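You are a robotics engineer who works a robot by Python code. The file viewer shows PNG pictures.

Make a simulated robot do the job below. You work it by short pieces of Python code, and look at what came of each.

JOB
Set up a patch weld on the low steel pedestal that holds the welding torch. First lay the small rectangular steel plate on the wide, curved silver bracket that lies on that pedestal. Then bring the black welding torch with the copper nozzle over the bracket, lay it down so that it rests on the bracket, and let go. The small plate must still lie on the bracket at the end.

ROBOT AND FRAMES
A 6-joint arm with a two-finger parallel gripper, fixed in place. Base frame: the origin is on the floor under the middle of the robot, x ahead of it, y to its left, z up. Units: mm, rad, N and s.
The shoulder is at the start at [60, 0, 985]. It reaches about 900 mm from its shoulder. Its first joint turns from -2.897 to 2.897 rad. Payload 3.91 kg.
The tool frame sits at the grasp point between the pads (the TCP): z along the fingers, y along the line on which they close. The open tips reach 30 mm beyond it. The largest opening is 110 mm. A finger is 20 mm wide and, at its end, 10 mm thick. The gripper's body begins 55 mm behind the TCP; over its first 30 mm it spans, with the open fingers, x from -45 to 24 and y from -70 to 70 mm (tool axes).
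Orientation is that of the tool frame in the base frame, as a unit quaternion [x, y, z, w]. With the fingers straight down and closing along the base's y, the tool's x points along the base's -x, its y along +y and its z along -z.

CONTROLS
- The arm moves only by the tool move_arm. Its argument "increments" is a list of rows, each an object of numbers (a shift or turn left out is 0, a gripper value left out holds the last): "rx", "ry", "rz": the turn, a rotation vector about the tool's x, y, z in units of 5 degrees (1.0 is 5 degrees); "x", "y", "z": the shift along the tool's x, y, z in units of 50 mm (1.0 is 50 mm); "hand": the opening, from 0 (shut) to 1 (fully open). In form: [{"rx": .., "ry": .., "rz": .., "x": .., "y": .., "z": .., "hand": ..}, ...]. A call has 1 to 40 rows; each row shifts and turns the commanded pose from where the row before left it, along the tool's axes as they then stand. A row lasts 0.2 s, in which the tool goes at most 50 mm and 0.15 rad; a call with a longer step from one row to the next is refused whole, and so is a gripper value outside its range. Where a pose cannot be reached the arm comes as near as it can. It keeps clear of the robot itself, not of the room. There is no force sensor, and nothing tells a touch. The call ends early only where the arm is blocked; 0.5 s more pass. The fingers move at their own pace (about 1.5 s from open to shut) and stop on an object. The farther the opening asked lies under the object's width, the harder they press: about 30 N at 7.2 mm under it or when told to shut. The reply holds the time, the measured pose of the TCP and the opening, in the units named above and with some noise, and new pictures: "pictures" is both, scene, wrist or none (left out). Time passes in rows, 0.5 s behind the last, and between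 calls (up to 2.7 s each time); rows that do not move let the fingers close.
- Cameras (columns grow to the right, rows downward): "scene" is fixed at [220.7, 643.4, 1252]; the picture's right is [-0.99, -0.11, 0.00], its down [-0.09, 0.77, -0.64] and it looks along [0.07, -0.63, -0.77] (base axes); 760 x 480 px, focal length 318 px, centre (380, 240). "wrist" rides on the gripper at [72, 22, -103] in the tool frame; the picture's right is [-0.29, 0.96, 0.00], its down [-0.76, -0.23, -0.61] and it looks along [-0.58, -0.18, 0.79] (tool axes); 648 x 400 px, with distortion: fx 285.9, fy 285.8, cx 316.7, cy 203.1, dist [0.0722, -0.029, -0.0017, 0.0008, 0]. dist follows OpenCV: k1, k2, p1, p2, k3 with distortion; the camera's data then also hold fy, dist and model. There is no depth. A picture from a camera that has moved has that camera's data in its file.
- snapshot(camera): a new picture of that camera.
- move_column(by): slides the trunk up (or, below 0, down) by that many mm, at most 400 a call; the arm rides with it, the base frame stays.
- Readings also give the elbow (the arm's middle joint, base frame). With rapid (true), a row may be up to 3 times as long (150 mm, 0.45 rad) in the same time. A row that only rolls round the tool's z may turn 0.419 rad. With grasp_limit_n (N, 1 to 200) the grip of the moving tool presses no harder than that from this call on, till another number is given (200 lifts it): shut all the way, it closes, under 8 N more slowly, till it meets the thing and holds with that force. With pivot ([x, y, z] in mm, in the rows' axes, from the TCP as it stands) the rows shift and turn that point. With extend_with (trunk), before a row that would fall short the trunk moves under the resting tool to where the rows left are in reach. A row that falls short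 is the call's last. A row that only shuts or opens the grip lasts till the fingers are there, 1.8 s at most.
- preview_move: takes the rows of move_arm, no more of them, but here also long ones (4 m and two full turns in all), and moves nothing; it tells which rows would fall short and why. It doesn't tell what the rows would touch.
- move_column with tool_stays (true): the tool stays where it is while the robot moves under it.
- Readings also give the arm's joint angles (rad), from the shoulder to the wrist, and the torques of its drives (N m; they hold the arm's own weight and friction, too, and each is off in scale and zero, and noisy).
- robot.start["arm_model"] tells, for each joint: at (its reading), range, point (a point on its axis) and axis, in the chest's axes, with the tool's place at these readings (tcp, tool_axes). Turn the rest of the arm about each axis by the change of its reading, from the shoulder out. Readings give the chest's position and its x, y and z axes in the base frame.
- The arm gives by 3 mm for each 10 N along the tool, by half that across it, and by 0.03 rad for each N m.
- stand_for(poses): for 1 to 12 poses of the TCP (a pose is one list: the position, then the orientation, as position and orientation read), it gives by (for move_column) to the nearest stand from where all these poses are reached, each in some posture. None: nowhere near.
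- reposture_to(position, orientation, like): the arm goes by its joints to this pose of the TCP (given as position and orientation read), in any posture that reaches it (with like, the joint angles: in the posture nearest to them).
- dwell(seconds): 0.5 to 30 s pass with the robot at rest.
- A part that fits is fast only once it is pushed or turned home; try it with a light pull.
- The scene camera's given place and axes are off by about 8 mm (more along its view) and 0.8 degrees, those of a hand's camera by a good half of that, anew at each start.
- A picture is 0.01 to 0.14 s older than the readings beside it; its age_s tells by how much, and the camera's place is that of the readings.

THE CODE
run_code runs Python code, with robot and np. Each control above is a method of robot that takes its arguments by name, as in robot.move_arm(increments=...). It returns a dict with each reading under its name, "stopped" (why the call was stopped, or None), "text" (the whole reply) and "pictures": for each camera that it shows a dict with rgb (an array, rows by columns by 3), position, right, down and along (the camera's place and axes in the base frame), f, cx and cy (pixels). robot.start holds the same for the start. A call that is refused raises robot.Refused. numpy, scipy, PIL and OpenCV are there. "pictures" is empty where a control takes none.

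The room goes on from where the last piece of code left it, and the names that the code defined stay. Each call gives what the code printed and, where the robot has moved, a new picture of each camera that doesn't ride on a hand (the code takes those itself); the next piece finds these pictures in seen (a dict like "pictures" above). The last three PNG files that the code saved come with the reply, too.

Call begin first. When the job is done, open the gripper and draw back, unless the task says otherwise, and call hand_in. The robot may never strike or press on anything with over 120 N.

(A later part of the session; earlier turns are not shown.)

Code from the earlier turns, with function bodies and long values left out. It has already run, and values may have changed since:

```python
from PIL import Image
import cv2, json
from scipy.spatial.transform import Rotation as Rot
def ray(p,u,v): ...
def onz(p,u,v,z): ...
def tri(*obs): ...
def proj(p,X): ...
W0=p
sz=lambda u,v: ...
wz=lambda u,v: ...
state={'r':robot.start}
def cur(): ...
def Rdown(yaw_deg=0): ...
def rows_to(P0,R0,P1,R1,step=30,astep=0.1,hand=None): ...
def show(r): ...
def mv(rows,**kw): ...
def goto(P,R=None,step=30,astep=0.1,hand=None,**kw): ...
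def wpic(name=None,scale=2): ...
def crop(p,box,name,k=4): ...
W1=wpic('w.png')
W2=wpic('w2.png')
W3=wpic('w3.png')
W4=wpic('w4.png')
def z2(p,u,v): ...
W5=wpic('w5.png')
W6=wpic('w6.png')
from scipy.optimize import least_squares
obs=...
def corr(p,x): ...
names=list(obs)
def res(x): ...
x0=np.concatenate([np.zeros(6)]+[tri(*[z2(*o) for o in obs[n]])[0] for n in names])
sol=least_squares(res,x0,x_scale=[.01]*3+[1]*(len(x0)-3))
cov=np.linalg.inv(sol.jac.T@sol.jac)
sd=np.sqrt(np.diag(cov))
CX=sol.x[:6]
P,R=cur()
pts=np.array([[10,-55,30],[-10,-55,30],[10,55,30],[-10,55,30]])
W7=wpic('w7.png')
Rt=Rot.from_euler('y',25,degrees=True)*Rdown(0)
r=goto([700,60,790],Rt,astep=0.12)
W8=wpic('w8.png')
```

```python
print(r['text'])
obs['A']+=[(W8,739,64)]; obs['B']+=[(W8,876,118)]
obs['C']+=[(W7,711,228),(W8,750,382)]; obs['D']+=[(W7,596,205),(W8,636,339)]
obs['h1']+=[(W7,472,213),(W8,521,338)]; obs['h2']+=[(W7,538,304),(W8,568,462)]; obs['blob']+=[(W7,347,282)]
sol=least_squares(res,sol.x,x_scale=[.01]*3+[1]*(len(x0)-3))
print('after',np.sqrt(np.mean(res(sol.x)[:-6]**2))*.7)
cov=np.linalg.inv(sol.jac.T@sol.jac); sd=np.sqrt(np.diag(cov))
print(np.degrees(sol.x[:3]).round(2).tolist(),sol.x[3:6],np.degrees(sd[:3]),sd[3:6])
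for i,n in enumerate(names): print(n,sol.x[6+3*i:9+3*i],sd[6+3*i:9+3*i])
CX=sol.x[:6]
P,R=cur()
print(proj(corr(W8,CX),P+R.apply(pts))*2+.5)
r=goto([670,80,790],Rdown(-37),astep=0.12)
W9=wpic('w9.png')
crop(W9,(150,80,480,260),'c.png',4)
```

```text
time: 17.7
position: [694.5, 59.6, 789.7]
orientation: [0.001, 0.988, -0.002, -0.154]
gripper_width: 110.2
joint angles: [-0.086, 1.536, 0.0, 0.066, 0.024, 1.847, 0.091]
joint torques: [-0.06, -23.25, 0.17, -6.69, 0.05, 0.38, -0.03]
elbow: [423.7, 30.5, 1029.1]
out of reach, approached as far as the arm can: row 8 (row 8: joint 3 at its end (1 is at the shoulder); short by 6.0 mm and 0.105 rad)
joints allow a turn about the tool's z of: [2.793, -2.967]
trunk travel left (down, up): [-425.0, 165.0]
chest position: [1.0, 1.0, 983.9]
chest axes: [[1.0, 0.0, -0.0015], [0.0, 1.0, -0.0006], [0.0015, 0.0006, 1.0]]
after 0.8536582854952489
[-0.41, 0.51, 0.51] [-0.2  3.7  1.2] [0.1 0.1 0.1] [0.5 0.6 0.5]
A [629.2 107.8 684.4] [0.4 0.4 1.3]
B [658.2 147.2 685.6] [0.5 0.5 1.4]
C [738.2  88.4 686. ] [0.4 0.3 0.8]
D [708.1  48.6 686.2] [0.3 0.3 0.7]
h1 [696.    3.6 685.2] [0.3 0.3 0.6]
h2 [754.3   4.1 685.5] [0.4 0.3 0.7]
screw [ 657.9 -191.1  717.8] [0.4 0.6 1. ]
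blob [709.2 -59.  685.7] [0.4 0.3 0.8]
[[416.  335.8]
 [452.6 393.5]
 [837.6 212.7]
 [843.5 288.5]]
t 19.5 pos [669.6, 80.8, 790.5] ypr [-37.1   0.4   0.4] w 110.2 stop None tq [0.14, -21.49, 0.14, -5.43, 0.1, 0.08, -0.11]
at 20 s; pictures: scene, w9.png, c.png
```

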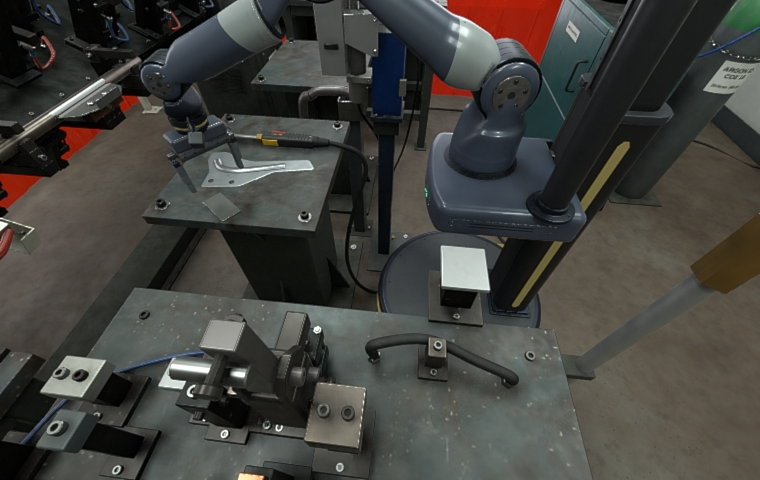

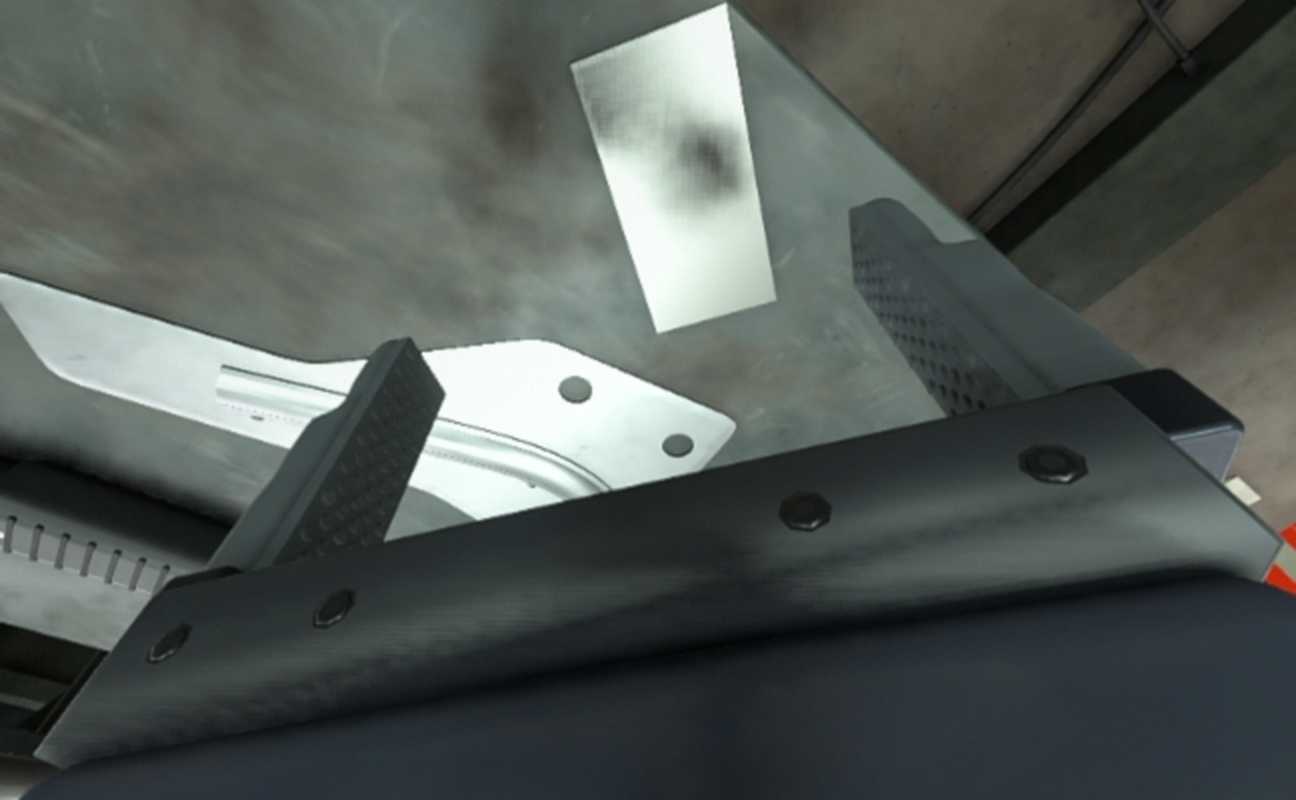

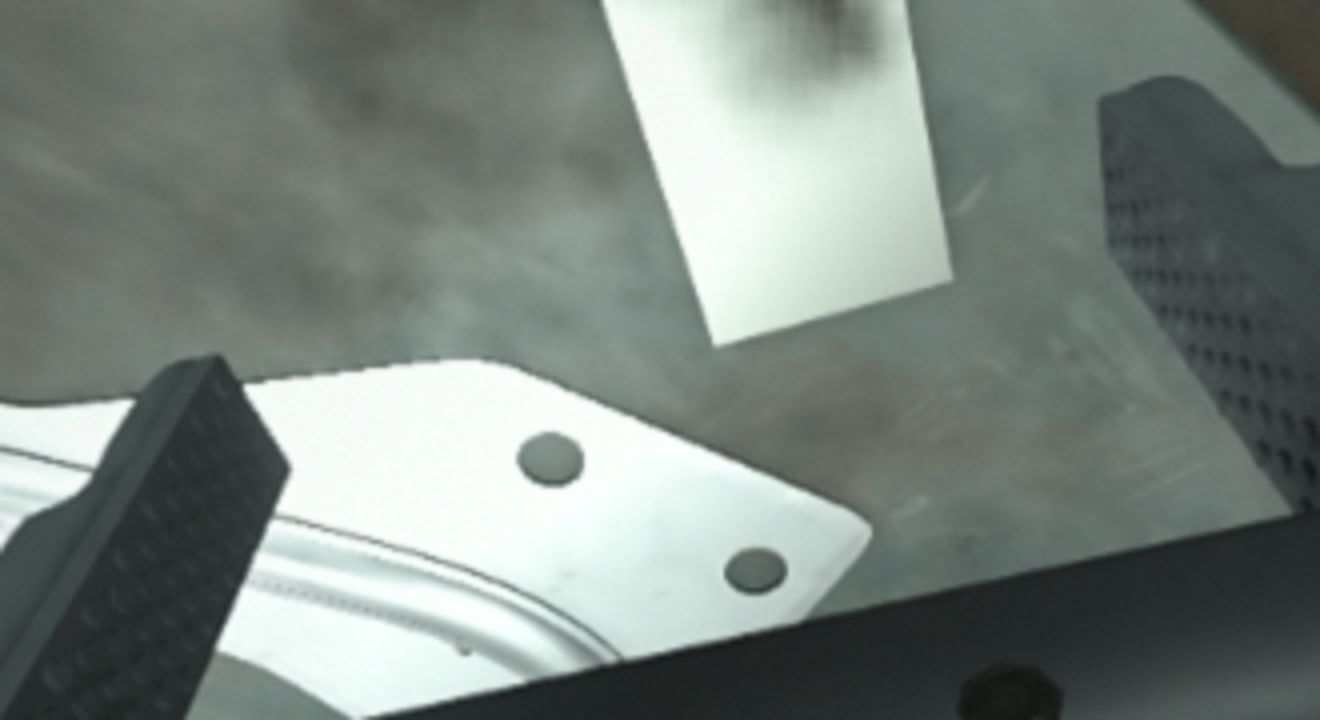

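```python
maskpoly=np.array([(0,760),(30,745),(160,580),(205,560),(305,415),(340,395),(375,340),(412,330),(452,392),(392,535),(940,410),(846,290),(842,205),(890,190),(945,235),(985,233),(1150,365),(1180,362),(1250,420),(1296,530),(1296,800),(0,800)])/2
M0=np.ones((400,648),np.uint8); cv2.fillPoly(M0,[maskpoly.astype(np.int32)],0)
def ortho(p,z,xr=(400,880),yr=(-340,180),k=2,cal=True):
    q=corr(p,CX) if cal else p
    xs=np.arange(xr[0],xr[1],1/k); ys=np.arange(yr[1],yr[0],-1/k)
    X,Y=np.meshgrid(xs,ys)
    Pn=np.stack([X.ravel(),Y.ravel(),np.full(X.size,z)],1)-q['position']
    c=np.stack([Pn@q['right'],Pn@q['down'],Pn@q['along']],1)
    x=c[:,0]/c[:,2];y=c[:,1]/c[:,2];r2=x*x+y*y
    k1,k2,p1,p2,_=q.get('dist',np.zeros(5))
    f=1+k1*r2+k2*r2*r2
    u=(x*f+2*p1*x*y+p2*(r2+2*x*x))*q['f']+q['cx']; v=(y*f+p1*(r2+2*y*y)+2*p2*x*y)*q.get('fy',q['f'])+q['cy']
    bad=(r2>2.2)|(c[:,2]<=0); u[bad]=-10
    u=u.reshape(X.shape).astype('f4');v=v.reshape(X.shape).astype('f4')
    im=cv2.remap(p['rgb'],u,v,cv2.INTER_CUBIC)
    m=cv2.remap(M0 if p['rgb'].shape[0]==400 else np.ones(p['rgb'].shape[:2],np.uint8),u,v,cv2.INTER_NEAREST)
    return im,m
def grid(im,xr=(400,880),yr=(-340,180),k=2,st=50):
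    im=im.copy()
    for x in range(int(np.ceil(xr[0]/st)*st),xr[1],st):
        u=int((x-xr[0])*k); cv2.line(im,(u,0),(u,im.shape[0]),(0,160,255),1); cv2.putText(im,str(x),(u+2,12),0,.45,(255,255,0),1)
    for y in range(int(np.ceil(yr[0]/st)*st),yr[1],st):
        v=int((yr[1]-y)*k); cv2.line(im,(0,v),(im.shape[1],v),(0,160,255),1); cv2.putText(im,str(y),(2,v-2),0,.45,(255,255,0),1)
    return im
out=None
for p in [W0,W7,W1,W2,W4,W3]:
    im,m=ortho(p,685)
    if out is None: out=im*0
    out[m>0]=im[m>0]
Image.fromarray(grid(out)).save('o.png')
# table height by texture match
def hp(im):
    g=cv2.cvtColor(im,cv2.COLOR_RGB2GRAY).astype('f4'); return cv2.GaussianBlur(g,(0,0),1.5)-cv2.GaussianBlur(g,(0,0),10)
for (a,b,xr,yr) in [(W2,W9,(580,670),(20,60)),(W8,W6,(580,670),(20,60)),(W2,W5,(590,670),(20,60)),(W7,W6,(760,790),(40,100)),(W3,W4,(690,740),(-160,-125))]:
    sc=[]
    for z in np.arange(676,692,1.):
        ia,ma=ortho(a,z,xr,yr);ib,mb=ortho(b,z,xr,yr);m=(ma*mb)>0
        sc.append(np.corrcoef(hp(ia)[m],hp(ib)[m])[0,1] if m.sum()>100 else 0)
    print(676+np.argmax(sc),np.round(np.array(sc)*100))
```

```text
680 [23. 24. 25. 25. 25. 25. 25. 24. 24. 23. 22. 21. 19. 18. 17. 15.]
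684 [32. 33. 34. 34. 35. 35. 36. 36. 36. 36. 36. 35. 34. 33. 32. 31.]
687 [28. 28. 30. 31. 32. 34. 35. 36. 38. 38. 39. 39. 38. 37. 35. 34.]
683 [22. 27. 31. 37. 44. 51. 58. 60. 57. 48. 36. 24. 13.  4. -3. -8.]
686 [29. 32. 36. 41. 48. 56. 63. 72. 79. 85. 88. 88. 84. 78. 70. 62.]
at 20 s; pictures: o.png
```

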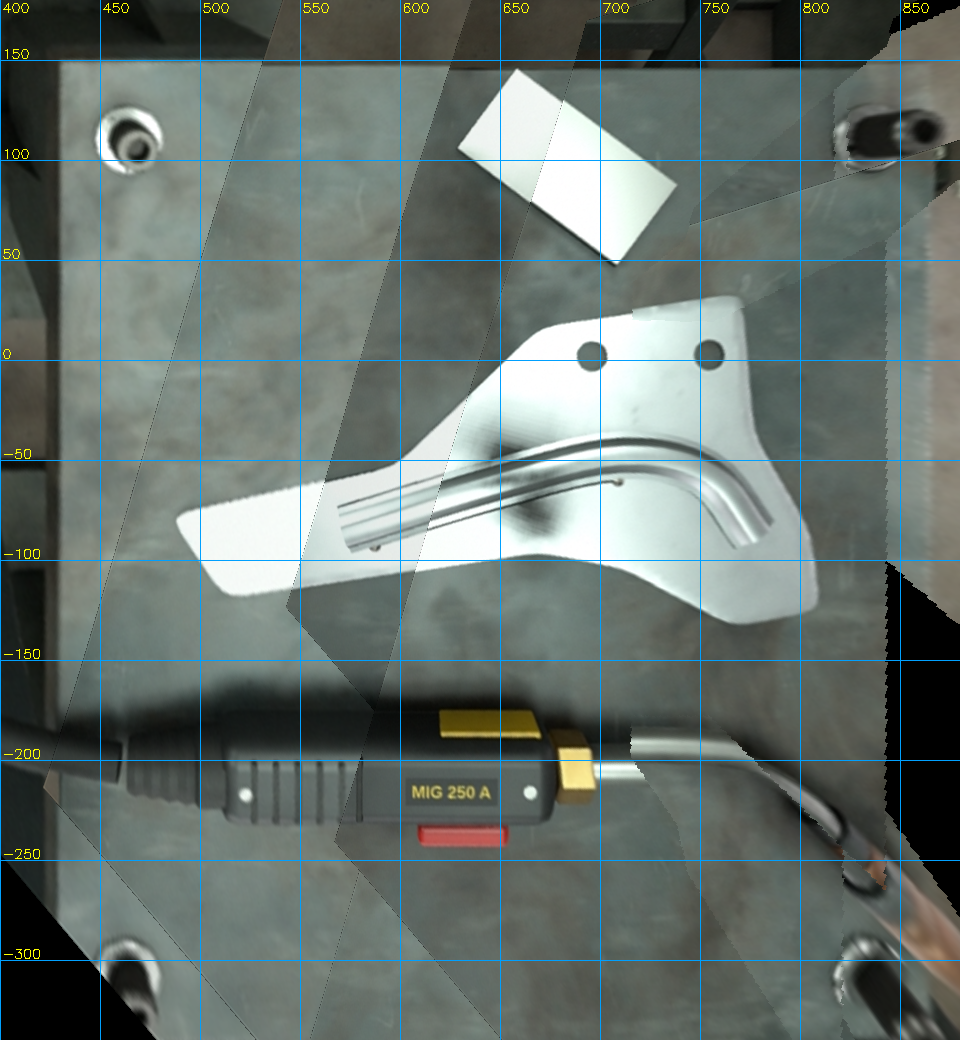

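```python
PC=np.array([683.4,98.0]); PY=-36.6
r=goto([*PC,770],Rdown(PY),hand=0.64)
r=goto([*PC,730],Rdown(PY),step=15)
r=goto([*PC,730],Rdown(PY),step=15)
W10=wpic('w.png')
im,m=ortho(W10,686,(600,780),(20,170),5)
Image.fromarray(grid(im,(600,780),(20,170),5,20)).save('o.png')
show(state['r'])
```

```text
t 20.4 pos [683.6, 99.6, 769.1] ypr [-36.8   0.   -0.1] w 69.7 stop None tq [-0.06, -21.78, 0.25, -5.63, 0.14, -0.13, -0.09]
t 21.3 pos [683.9, 94.7, 730.4] ypr [-36.8  -0.1  -0.1] w 69.7 stop None tq [0.2, -22.45, 0.19, -5.48, 0.03, -0.1, -0.1]
t 21.9 pos [682.4, 98.3, 730.9] ypr [-36.3   0.1  -0.2] w 69.7 stop None tq [-0.71, -22.22, 0.13, -5.27, 0.13, -0.08, -0.02]
t 21.9 pos [682.4, 98.3, 730.9] ypr [-36.3   0.1  -0.2] w 69.7 stop None tq [-0.71, -22.22, 0.13, -5.27, 0.13, -0.08, -0.02]
at 22 s; pictures: scene, w.png, o.png
```

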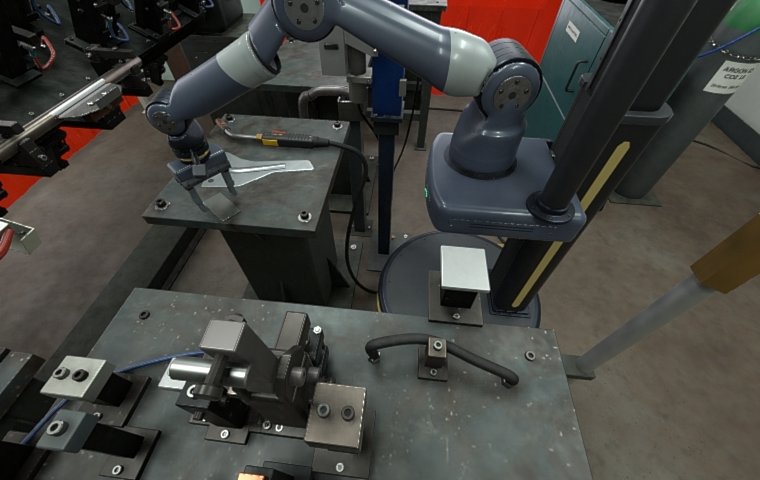

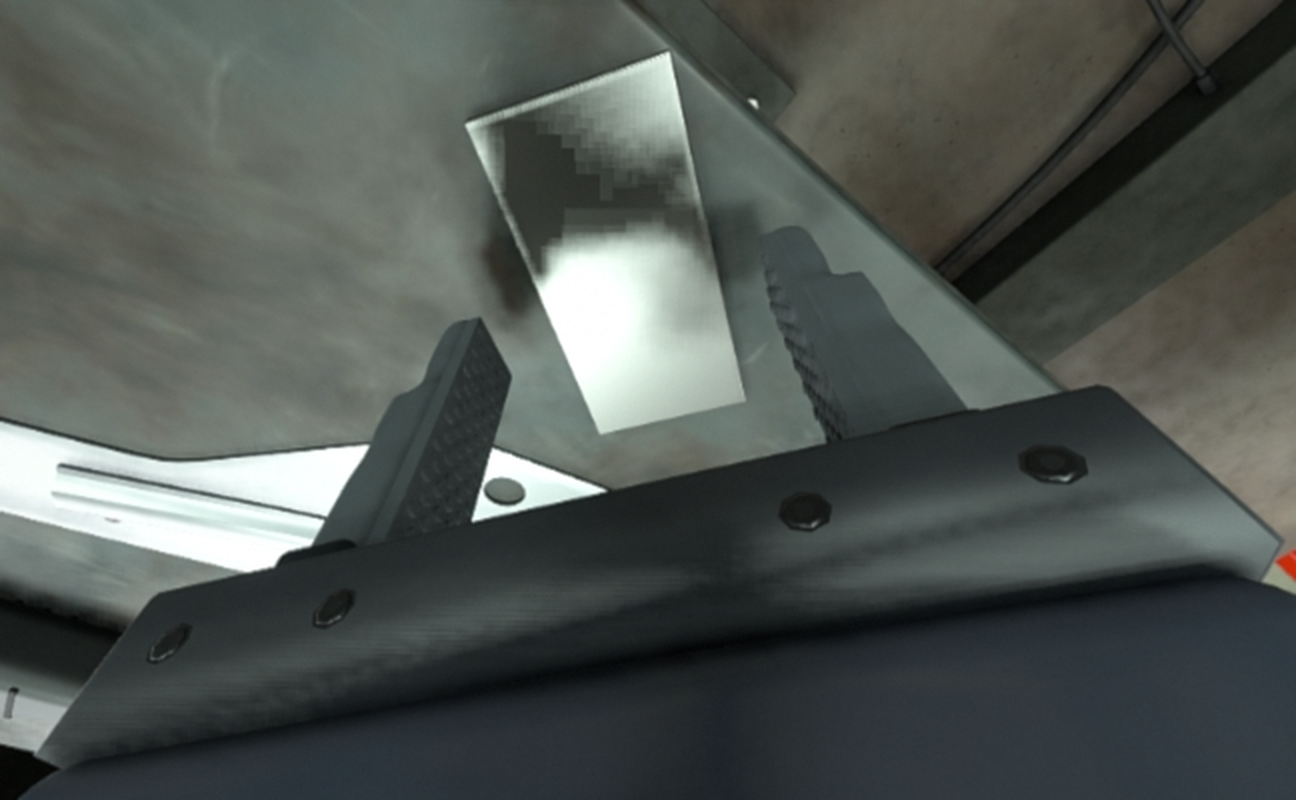

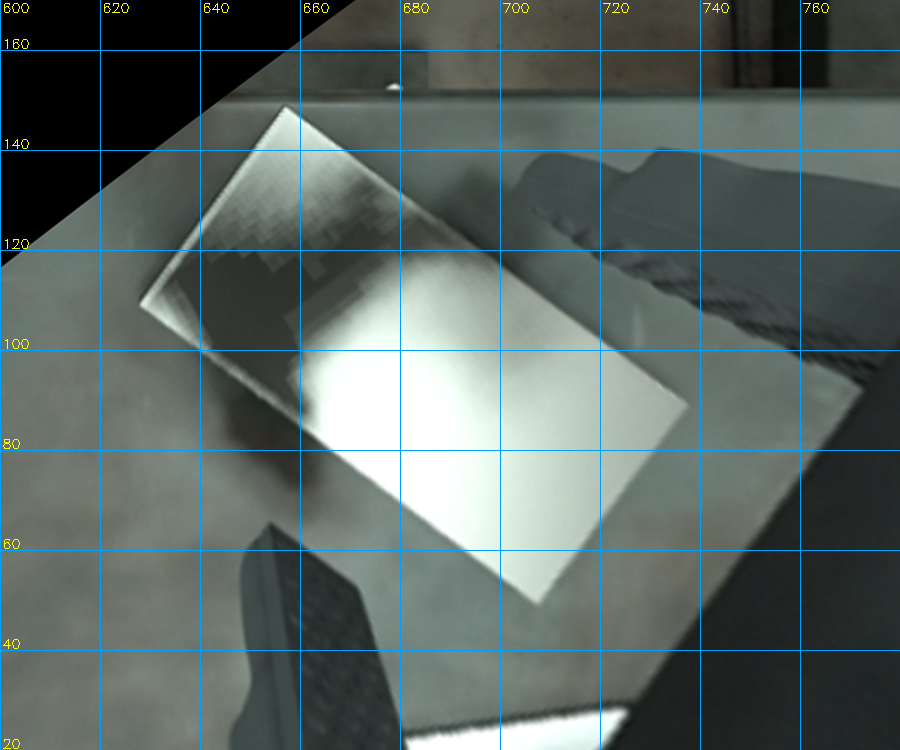

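```python
def rel(d,n=1,hand=None,**kw):
    P,R=cur(); v=R.inv().apply(np.array(d,float))/50/n
    row=dict(x=float(v[0]),y=float(v[1]),z=float(v[2]))
    if hand is not None: row['hand']=hand
    return mv([row]*n,**kw)
rel([0,0,-10],3)
for i in range(7):
    r=rel([0,0,-1.2])
```

```text
t 23.0 pos [683.0, 97.2, 719.1] ypr [-36.3   0.1  -0.2] w 69.7 stop None tq [-0.17, -22.32, 0.21, -5.38, 0.08, -0.12, -0.07]
t 23.5 pos [682.7, 97.7, 719.4] ypr [-36.3   0.1  -0.2] w 69.7 stop None tq [-0.52, -21.79, 0.07, -5.39, 0.08, -0.13, -0.05]
t 24.2 pos [683.1, 97.3, 718.2] ypr [-36.4   0.1  -0.2] w 69.7 stop None tq [-0.56, -21.52, 0.19, -5.7, 0.08, 0.05, -0.05]
t 24.6 pos [683.4, 98.0, 717.0] ypr [-36.3   0.1  -0.2] w 69.7 stop None tq [-0.59, -21.5, 0.24, -5.28, 0.09, -0.12, -0.04]
t 25.1 pos [682.3, 99.9, 714.0] ypr [-36.3   0.2  -0.2] w 69.7 stop None tq [-0.36, -22.0, 0.22, -5.84, 0.09, -0.1, -0.06]
t 25.6 pos [683.7, 99.1, 714.2] ypr [-36.3   0.1  -0.2] w 69.7 stop None tq [0.13, -21.83, 0.12, -5.32, 0.08, -0.08, -0.09]
t 26.0 pos [683.6, 99.2, 712.6] ypr [-36.4   0.1  -0.2] w 69.7 stop None tq [-0.39, -21.97, 0.24, -5.86, 0.07, 0.02, -0.03]
t 26.4 pos [683.2, 97.6, 712.8] ypr [-36.3   0.1  -0.2] w 69.7 stop None tq [0.0, -21.73, 0.23, -5.32, 0.1, -0.1, -0.12]
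at 26 s; pictures: scene
```

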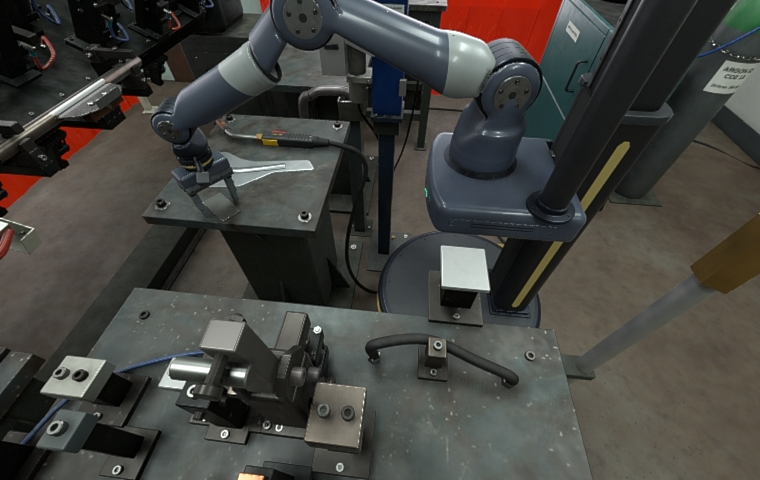

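```python
for i in range(6):
    r=rel([0,0,-0.8])
    if r['joint torques'][1]>-20.3: break
W11=wpic('w.png'); show(state['r'])
```

```text
t 26.9 pos [683.9, 98.3, 711.0] ypr [-36.4   0.1  -0.2] w 69.7 stop None tq [-0.56, -21.85, 0.28, -5.37, 0.05, -0.1, -0.07]
t 27.4 pos [682.3, 97.1, 709.7] ypr [-36.3   0.1  -0.2] w 69.7 stop None tq [0.21, -22.13, 0.14, -5.28, 0.14, -0.05, -0.12]
t 27.7 pos [682.4, 97.1, 709.7] ypr [-36.3   0.   -0.1] w 69.6 stop None tq [-1.08, -20.88, 0.09, -4.65, 0.16, -0.1, -0.03]
t 28.0 pos [682.3, 97.1, 709.6] ypr [-36.4  -0.1  -0.1] w 70.0 stop None tq [-0.69, -19.05, 0.09, -4.54, 0.27, -0.19, -0.12]
t 28.0 pos [682.3, 97.1, 709.6] ypr [-36.4  -0.1  -0.1] w 70.0 stop None tq [-0.69, -19.05, 0.09, -4.54, 0.27, -0.19, -0.12]
at 28 s; pictures: scene, w.png
```

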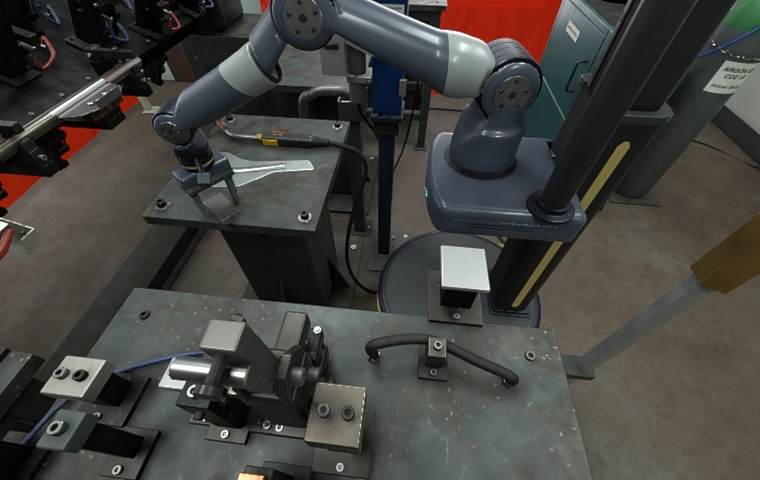

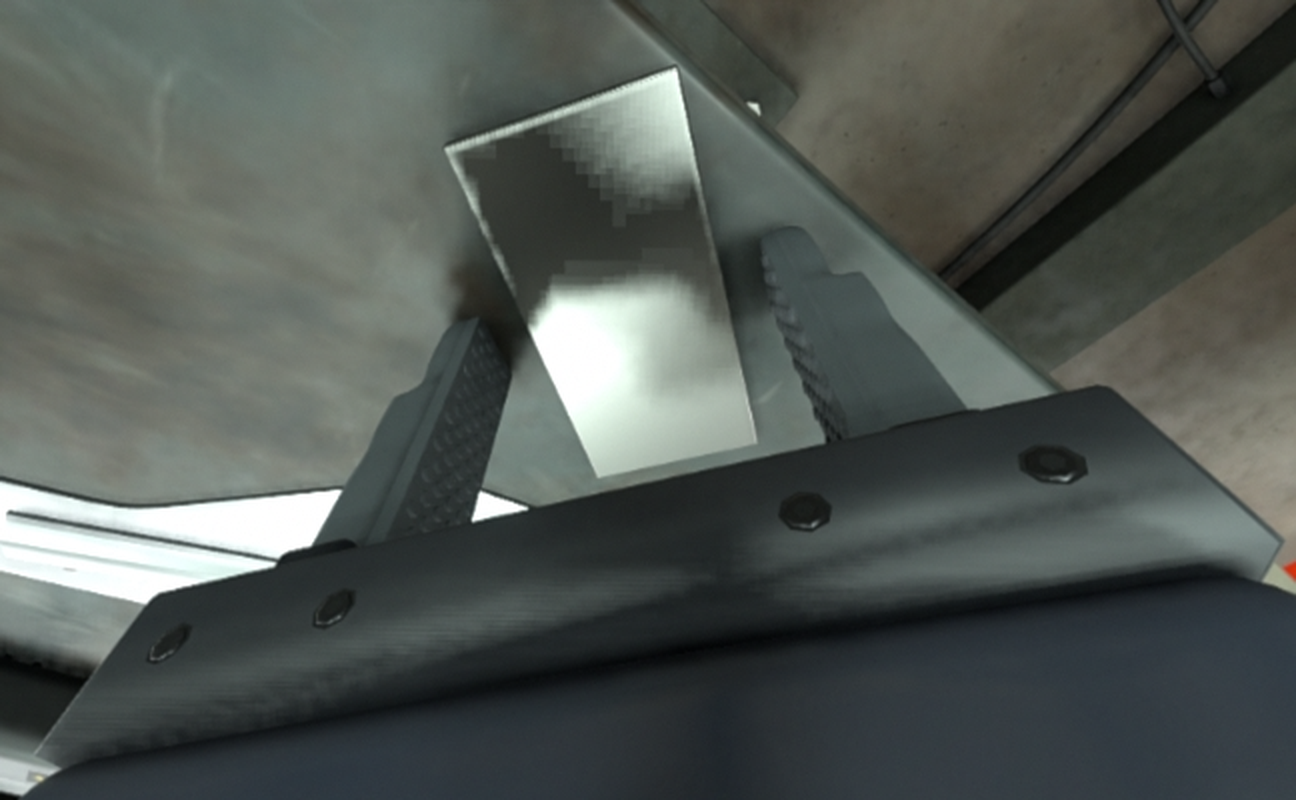

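```python
r=rel([0,0,2.1])
r=mv([{'hand':0.0}],grasp_limit_n=20)
r=robot.dwell(seconds=0.5); state['r']=r; show(r)
Wg=wpic('wg.png')
r=rel([0,0,25],5)
W12=wpic('w.png'); show(state['r'])
```

```text
t 28.4 pos [682.3, 97.1, 709.7] ypr [-36.4   0.   -0.1] w 70.1 stop None tq [-1.21, -22.26, 0.07, -5.08, 0.06, 0.01, -0.03]
t 29.9 pos [682.6, 97.3, 709.8] ypr [-36.4  -0.1  -0.3] w 49.6 stop None tq [0.09, -22.12, 0.22, -5.75, 0.13, 0.01, -0.15]
t 30.4 pos [682.4, 97.5, 709.8] ypr [-36.4  -0.1  -0.3] w 49.6 stop None tq [-0.58, -22.19, 0.22, -5.43, 0.1, -0.02, -0.07]
t 31.9 pos [682.5, 98.7, 735.3] ypr [-36.4   0.1  -0.2] w 49.6 stop None tq [-0.27, -22.43, 0.25, -6.12, 0.07, -0.12, -0.08]
t 31.9 pos [682.5, 98.7, 735.3] ypr [-36.4   0.1  -0.2] w 49.6 stop None tq [-0.27, -22.43, 0.25, -6.12, 0.07, -0.12, -0.08]
at 32 s; pictures: scene, wg.png, w.png
```

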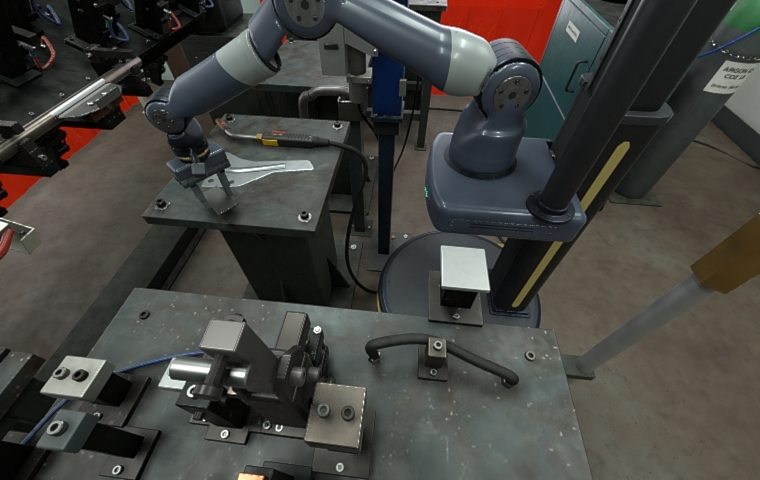

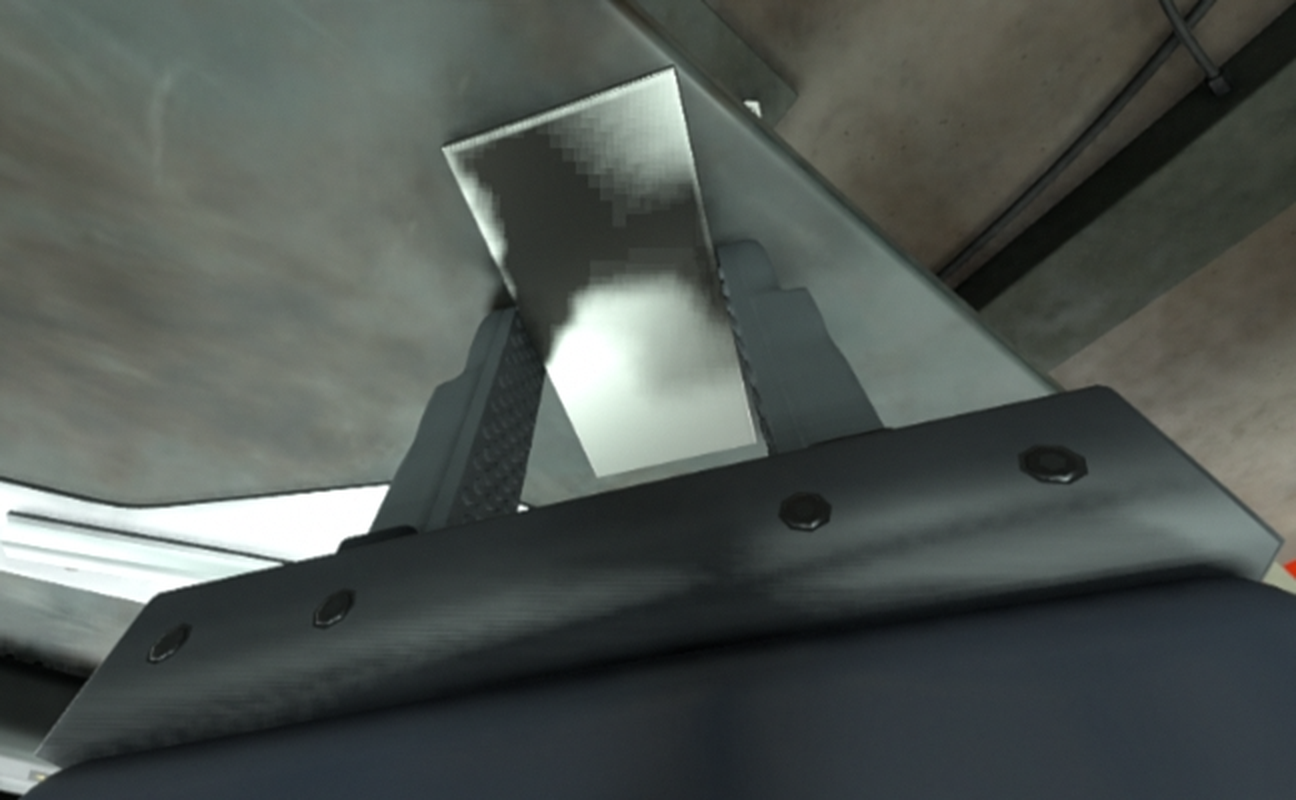

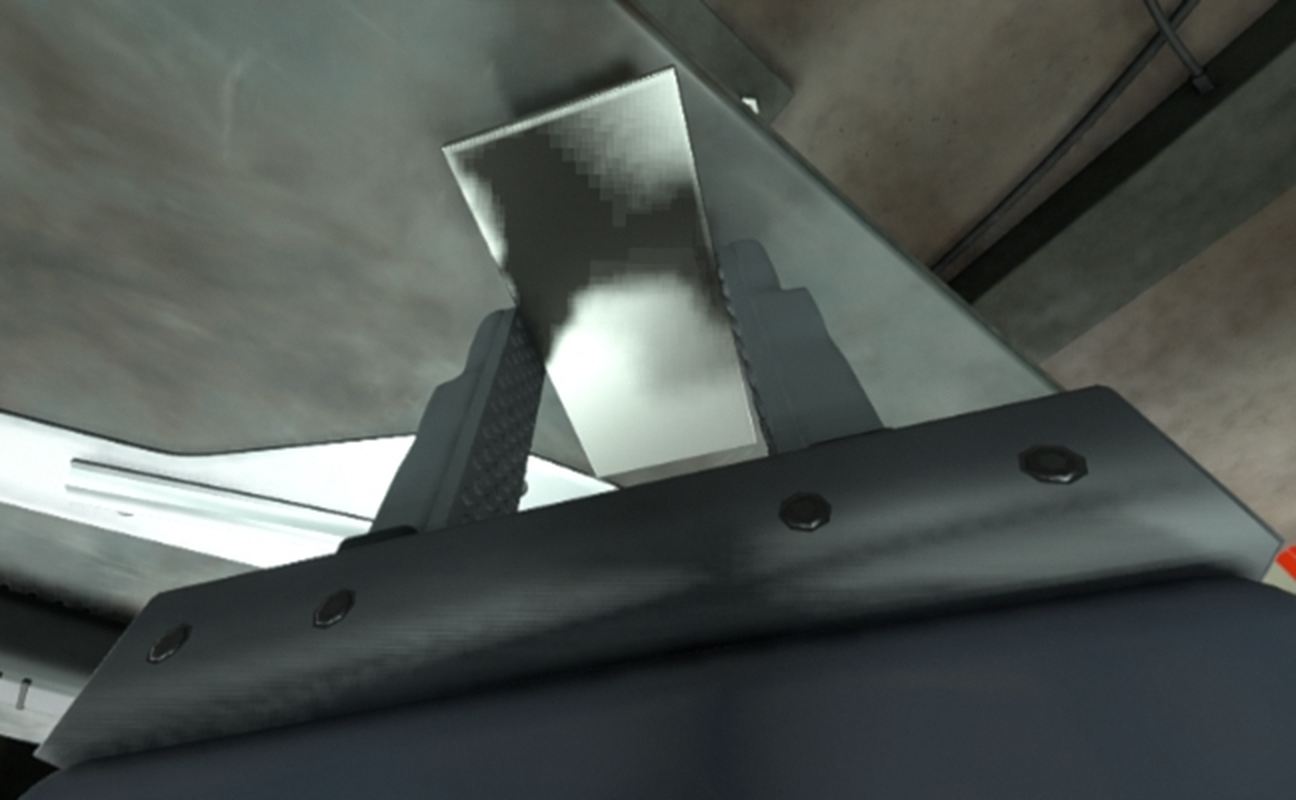

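```python
r=goto([719,-2,738],Rdown(7),step=12,astep=0.07)
r=robot.dwell(seconds=0.5); state['r']=r; show(r)
W13=wpic('w.png')
im,m=ortho(W13,685,(600,820),(-120,70),4)
im=grid(im,(600,820),(-120,70),4,20)
P,R=cur()
def drawpoly(im,pts,xr,yr,k,col=(255,0,0)):
    q=np.array([[(x-xr[0])*k,(yr[1]-y)*k] for x,y in np.array(pts)[:,:2]]).astype(np.int32); cv2.polylines(im,[q],True,col,1)
drawpoly(im,P+R.apply([[50,25,30],[50,-25,30],[-50,-25,30],[-50,25,30]]),(600,820),(-120,70),4)
drawpoly(im,P+R.apply([[10,-25,30],[10,-37,30],[-10,-37,30],[-10,-25,30]]),(600,820),(-120,70),4)
Image.fromarray(im).save('o.png')
```

```text
t 34.6 pos [719.5, -1.5, 737.3] ypr [ 7.1 -0.1  0.1] w 49.6 stop None tq [-0.61, -24.04, -0.02, -6.11, 0.0, -0.09, -0.04]
t 35.1 pos [719.5, -1.1, 737.5] ypr [ 7.1 -0.1  0.1] w 49.6 stop None tq [-0.02, -24.11, 0.2, -6.52, 0.09, -0.02, -0.03]
at 35 s; pictures: scene, w.png, o.png
```

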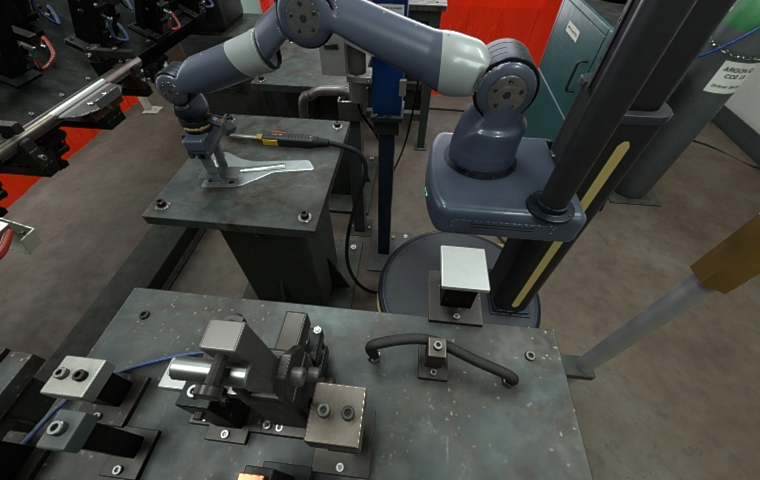

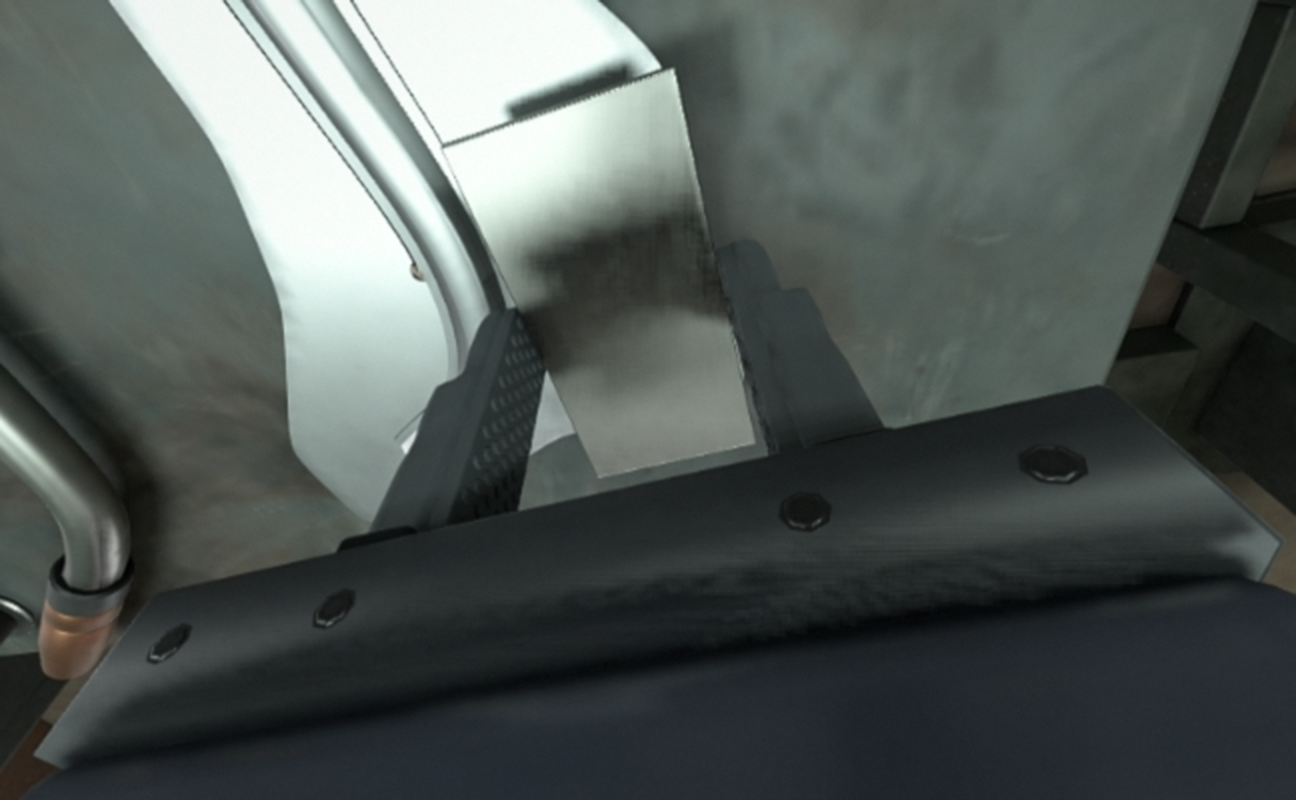

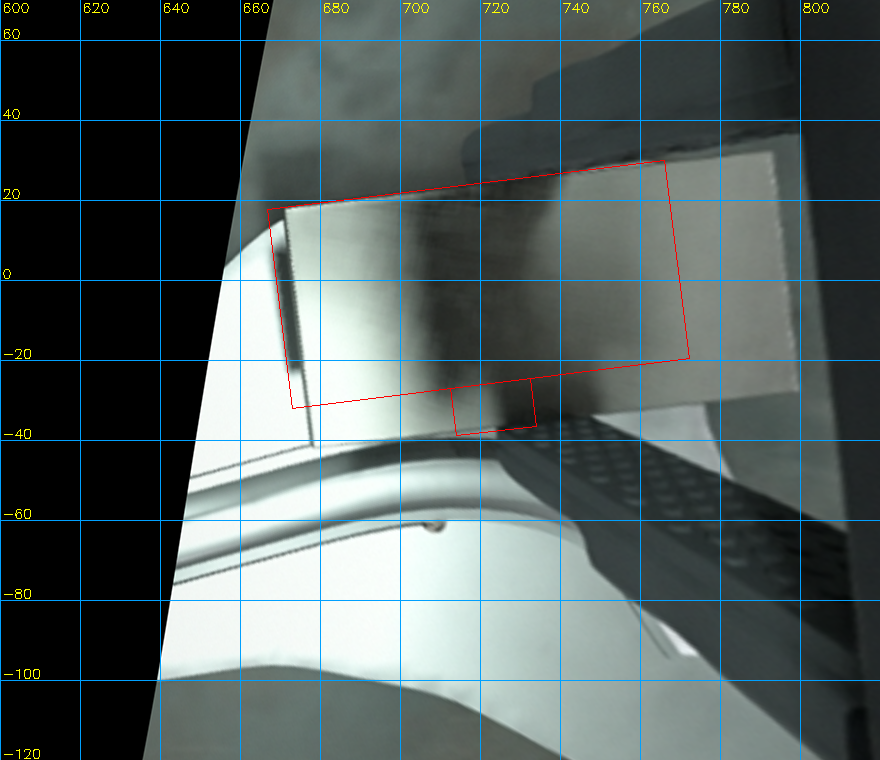

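```python
rel([0,0,-18],5)
base=[]
for i in range(12):
    r=rel([0,0,-1.0])
    if r['joint torques'][1]>-22.6: break
W14=wpic('w.png'); show(state['r'])
```

```text
t 36.5 pos [719.2, -2.4, 719.4] ypr [ 7.1 -0.1  0.1] w 49.6 stop None tq [-0.39, -23.96, 0.42, -6.21, 0.03, -0.07, -0.03]
t 37.0 pos [717.7, -2.4, 718.8] ypr [ 7.1 -0.1  0.1] w 49.6 stop None tq [-0.09, -23.57, 0.27, -6.86, 0.09, -0.09, -0.06]
t 37.4 pos [721.0, -1.6, 718.5] ypr [ 7.1 -0.1  0.1] w 49.6 stop None tq [-0.42, -23.67, 0.26, -6.45, 0.06, -0.02, -0.04]
t 38.1 pos [718.9, -1.6, 716.2] ypr [ 7.1 -0.1  0.1] w 49.6 stop None tq [-0.01, -24.08, 0.03, -6.15, 0.1, -0.1, -0.11]
t 38.4 pos [718.7, -1.7, 715.8] ypr [ 7.1 -0.1  0.1] w 49.6 stop None tq [-0.31, -23.55, 0.19, -5.96, 0.08, -0.11, -0.04]
t 38.9 pos [718.8, -2.7, 714.1] ypr [ 7.1 -0.1  0.1] w 49.6 stop None tq [-0.36, -23.45, 0.25, -5.78, -0.04, 0.05, -0.08]
t 39.1 pos [718.7, -2.7, 714.1] ypr [ 7.1 -0.1  0.1] w 49.6 stop None tq [-0.17, -23.27, 0.11, -5.85, 0.07, 0.14, -0.07]
t 39.4 pos [718.7, -2.6, 714.0] ypr [ 7.1 -0.2  0. ] w 49.6 stop None tq [-0.45, -21.4, 0.3, -5.6, 0.05, 0.11, -0.03]
t 39.4 pos [718.7, -2.6, 714.0] ypr [ 7.1 -0.2  0. ] w 49.6 stop None tq [-0.45, -21.4, 0.3, -5.6, 0.05, 0.11, -0.03]
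at 39 s; pictures: scene, w.png
```

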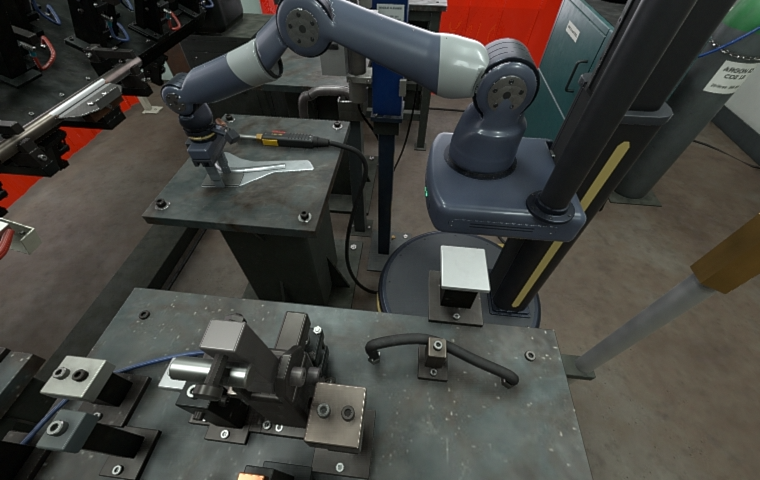

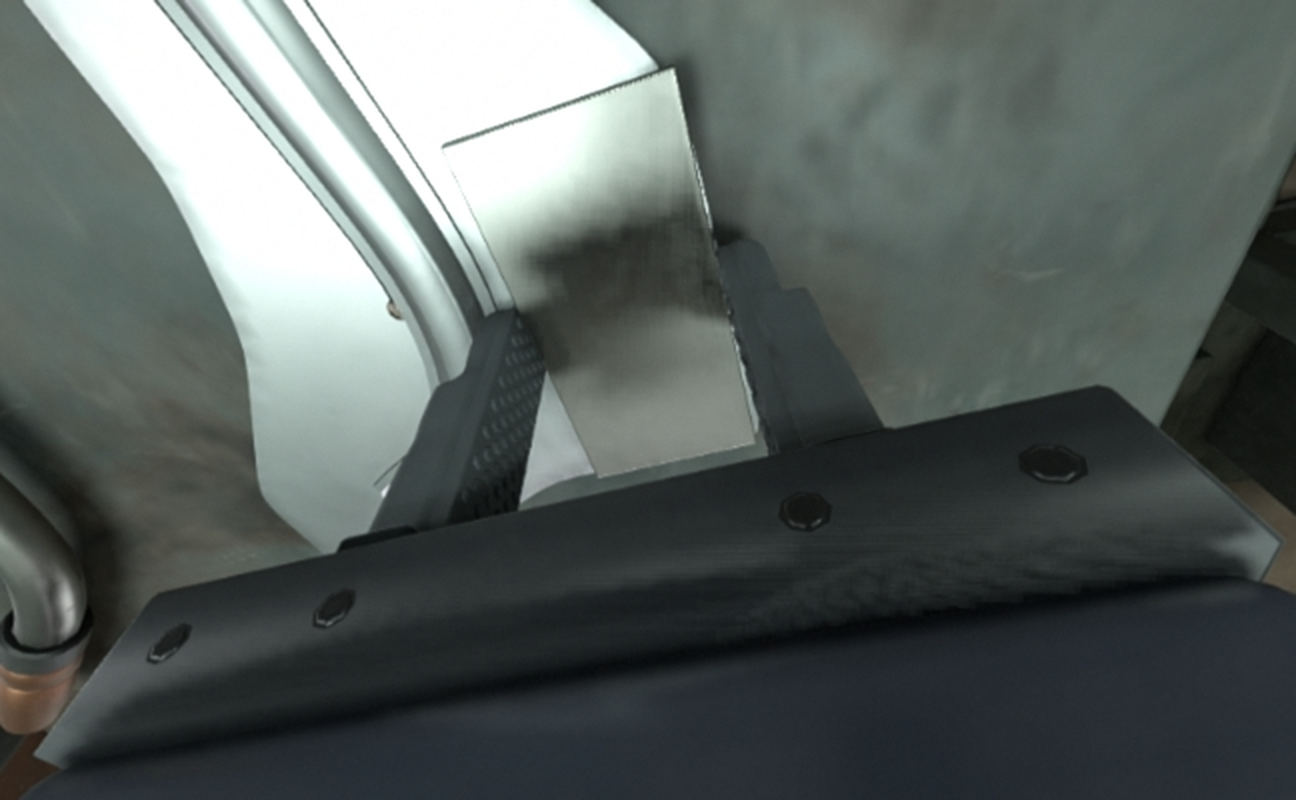

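```python
rel([0,0,1.6])
r=mv([{'hand':0.495}])
r=robot.dwell(seconds=0.5); state['r']=r; show(r)
rel([0,0,12],4)
r=goto([700,-20,800],Rdown(7),hand=1.0)
W15=wpic('w.png'); show(state['r'])
im,m=ortho(W15,687,(600,820),(-140,70),4)
Image.fromarray(grid(im,(600,820),(-140,70),4,20)).save('o.png')
```

```text
t 39.8 pos [718.6, -2.4, 713.8] ypr [ 7.1 -0.2  0. ] w 49.6 stop None tq [0.0, -23.07, 0.19, -5.41, 0.19, 0.1, -0.07]
t 40.4 pos [718.5, -2.1, 715.2] ypr [ 7.1 -0.1  0. ] w 54.5 stop None tq [0.02, -22.73, 0.13, -5.97, 0.15, 0.02, -0.11]
t 40.9 pos [718.6, -2.0, 715.3] ypr [ 7.1 -0.1  0.1] w 54.5 stop None tq [-0.18, -22.89, 0.08, -6.01, 0.02, 0.0, -0.06]
t 42.0 pos [719.9, -1.0, 726.7] ypr [ 7.1 -0.1  0. ] w 54.5 stop None tq [-0.08, -22.28, 0.06, -5.89, 0.08, 0.04, -0.05]
t 43.1 pos [700.6, -21.7, 799.7] ypr [ 7.1 -0.3  0. ] w 109.8 stop None tq [-0.7, -21.71, 0.36, -6.06, 0.01, 0.08, -0.04]
t 43.1 pos [700.6, -21.7, 799.7] ypr [ 7.1 -0.3  0. ] w 109.8 stop None tq [-0.7, -21.71, 0.36, -6.06, 0.01, 0.08, -0.04]
at 43 s; pictures: scene, w.png, o.png
```

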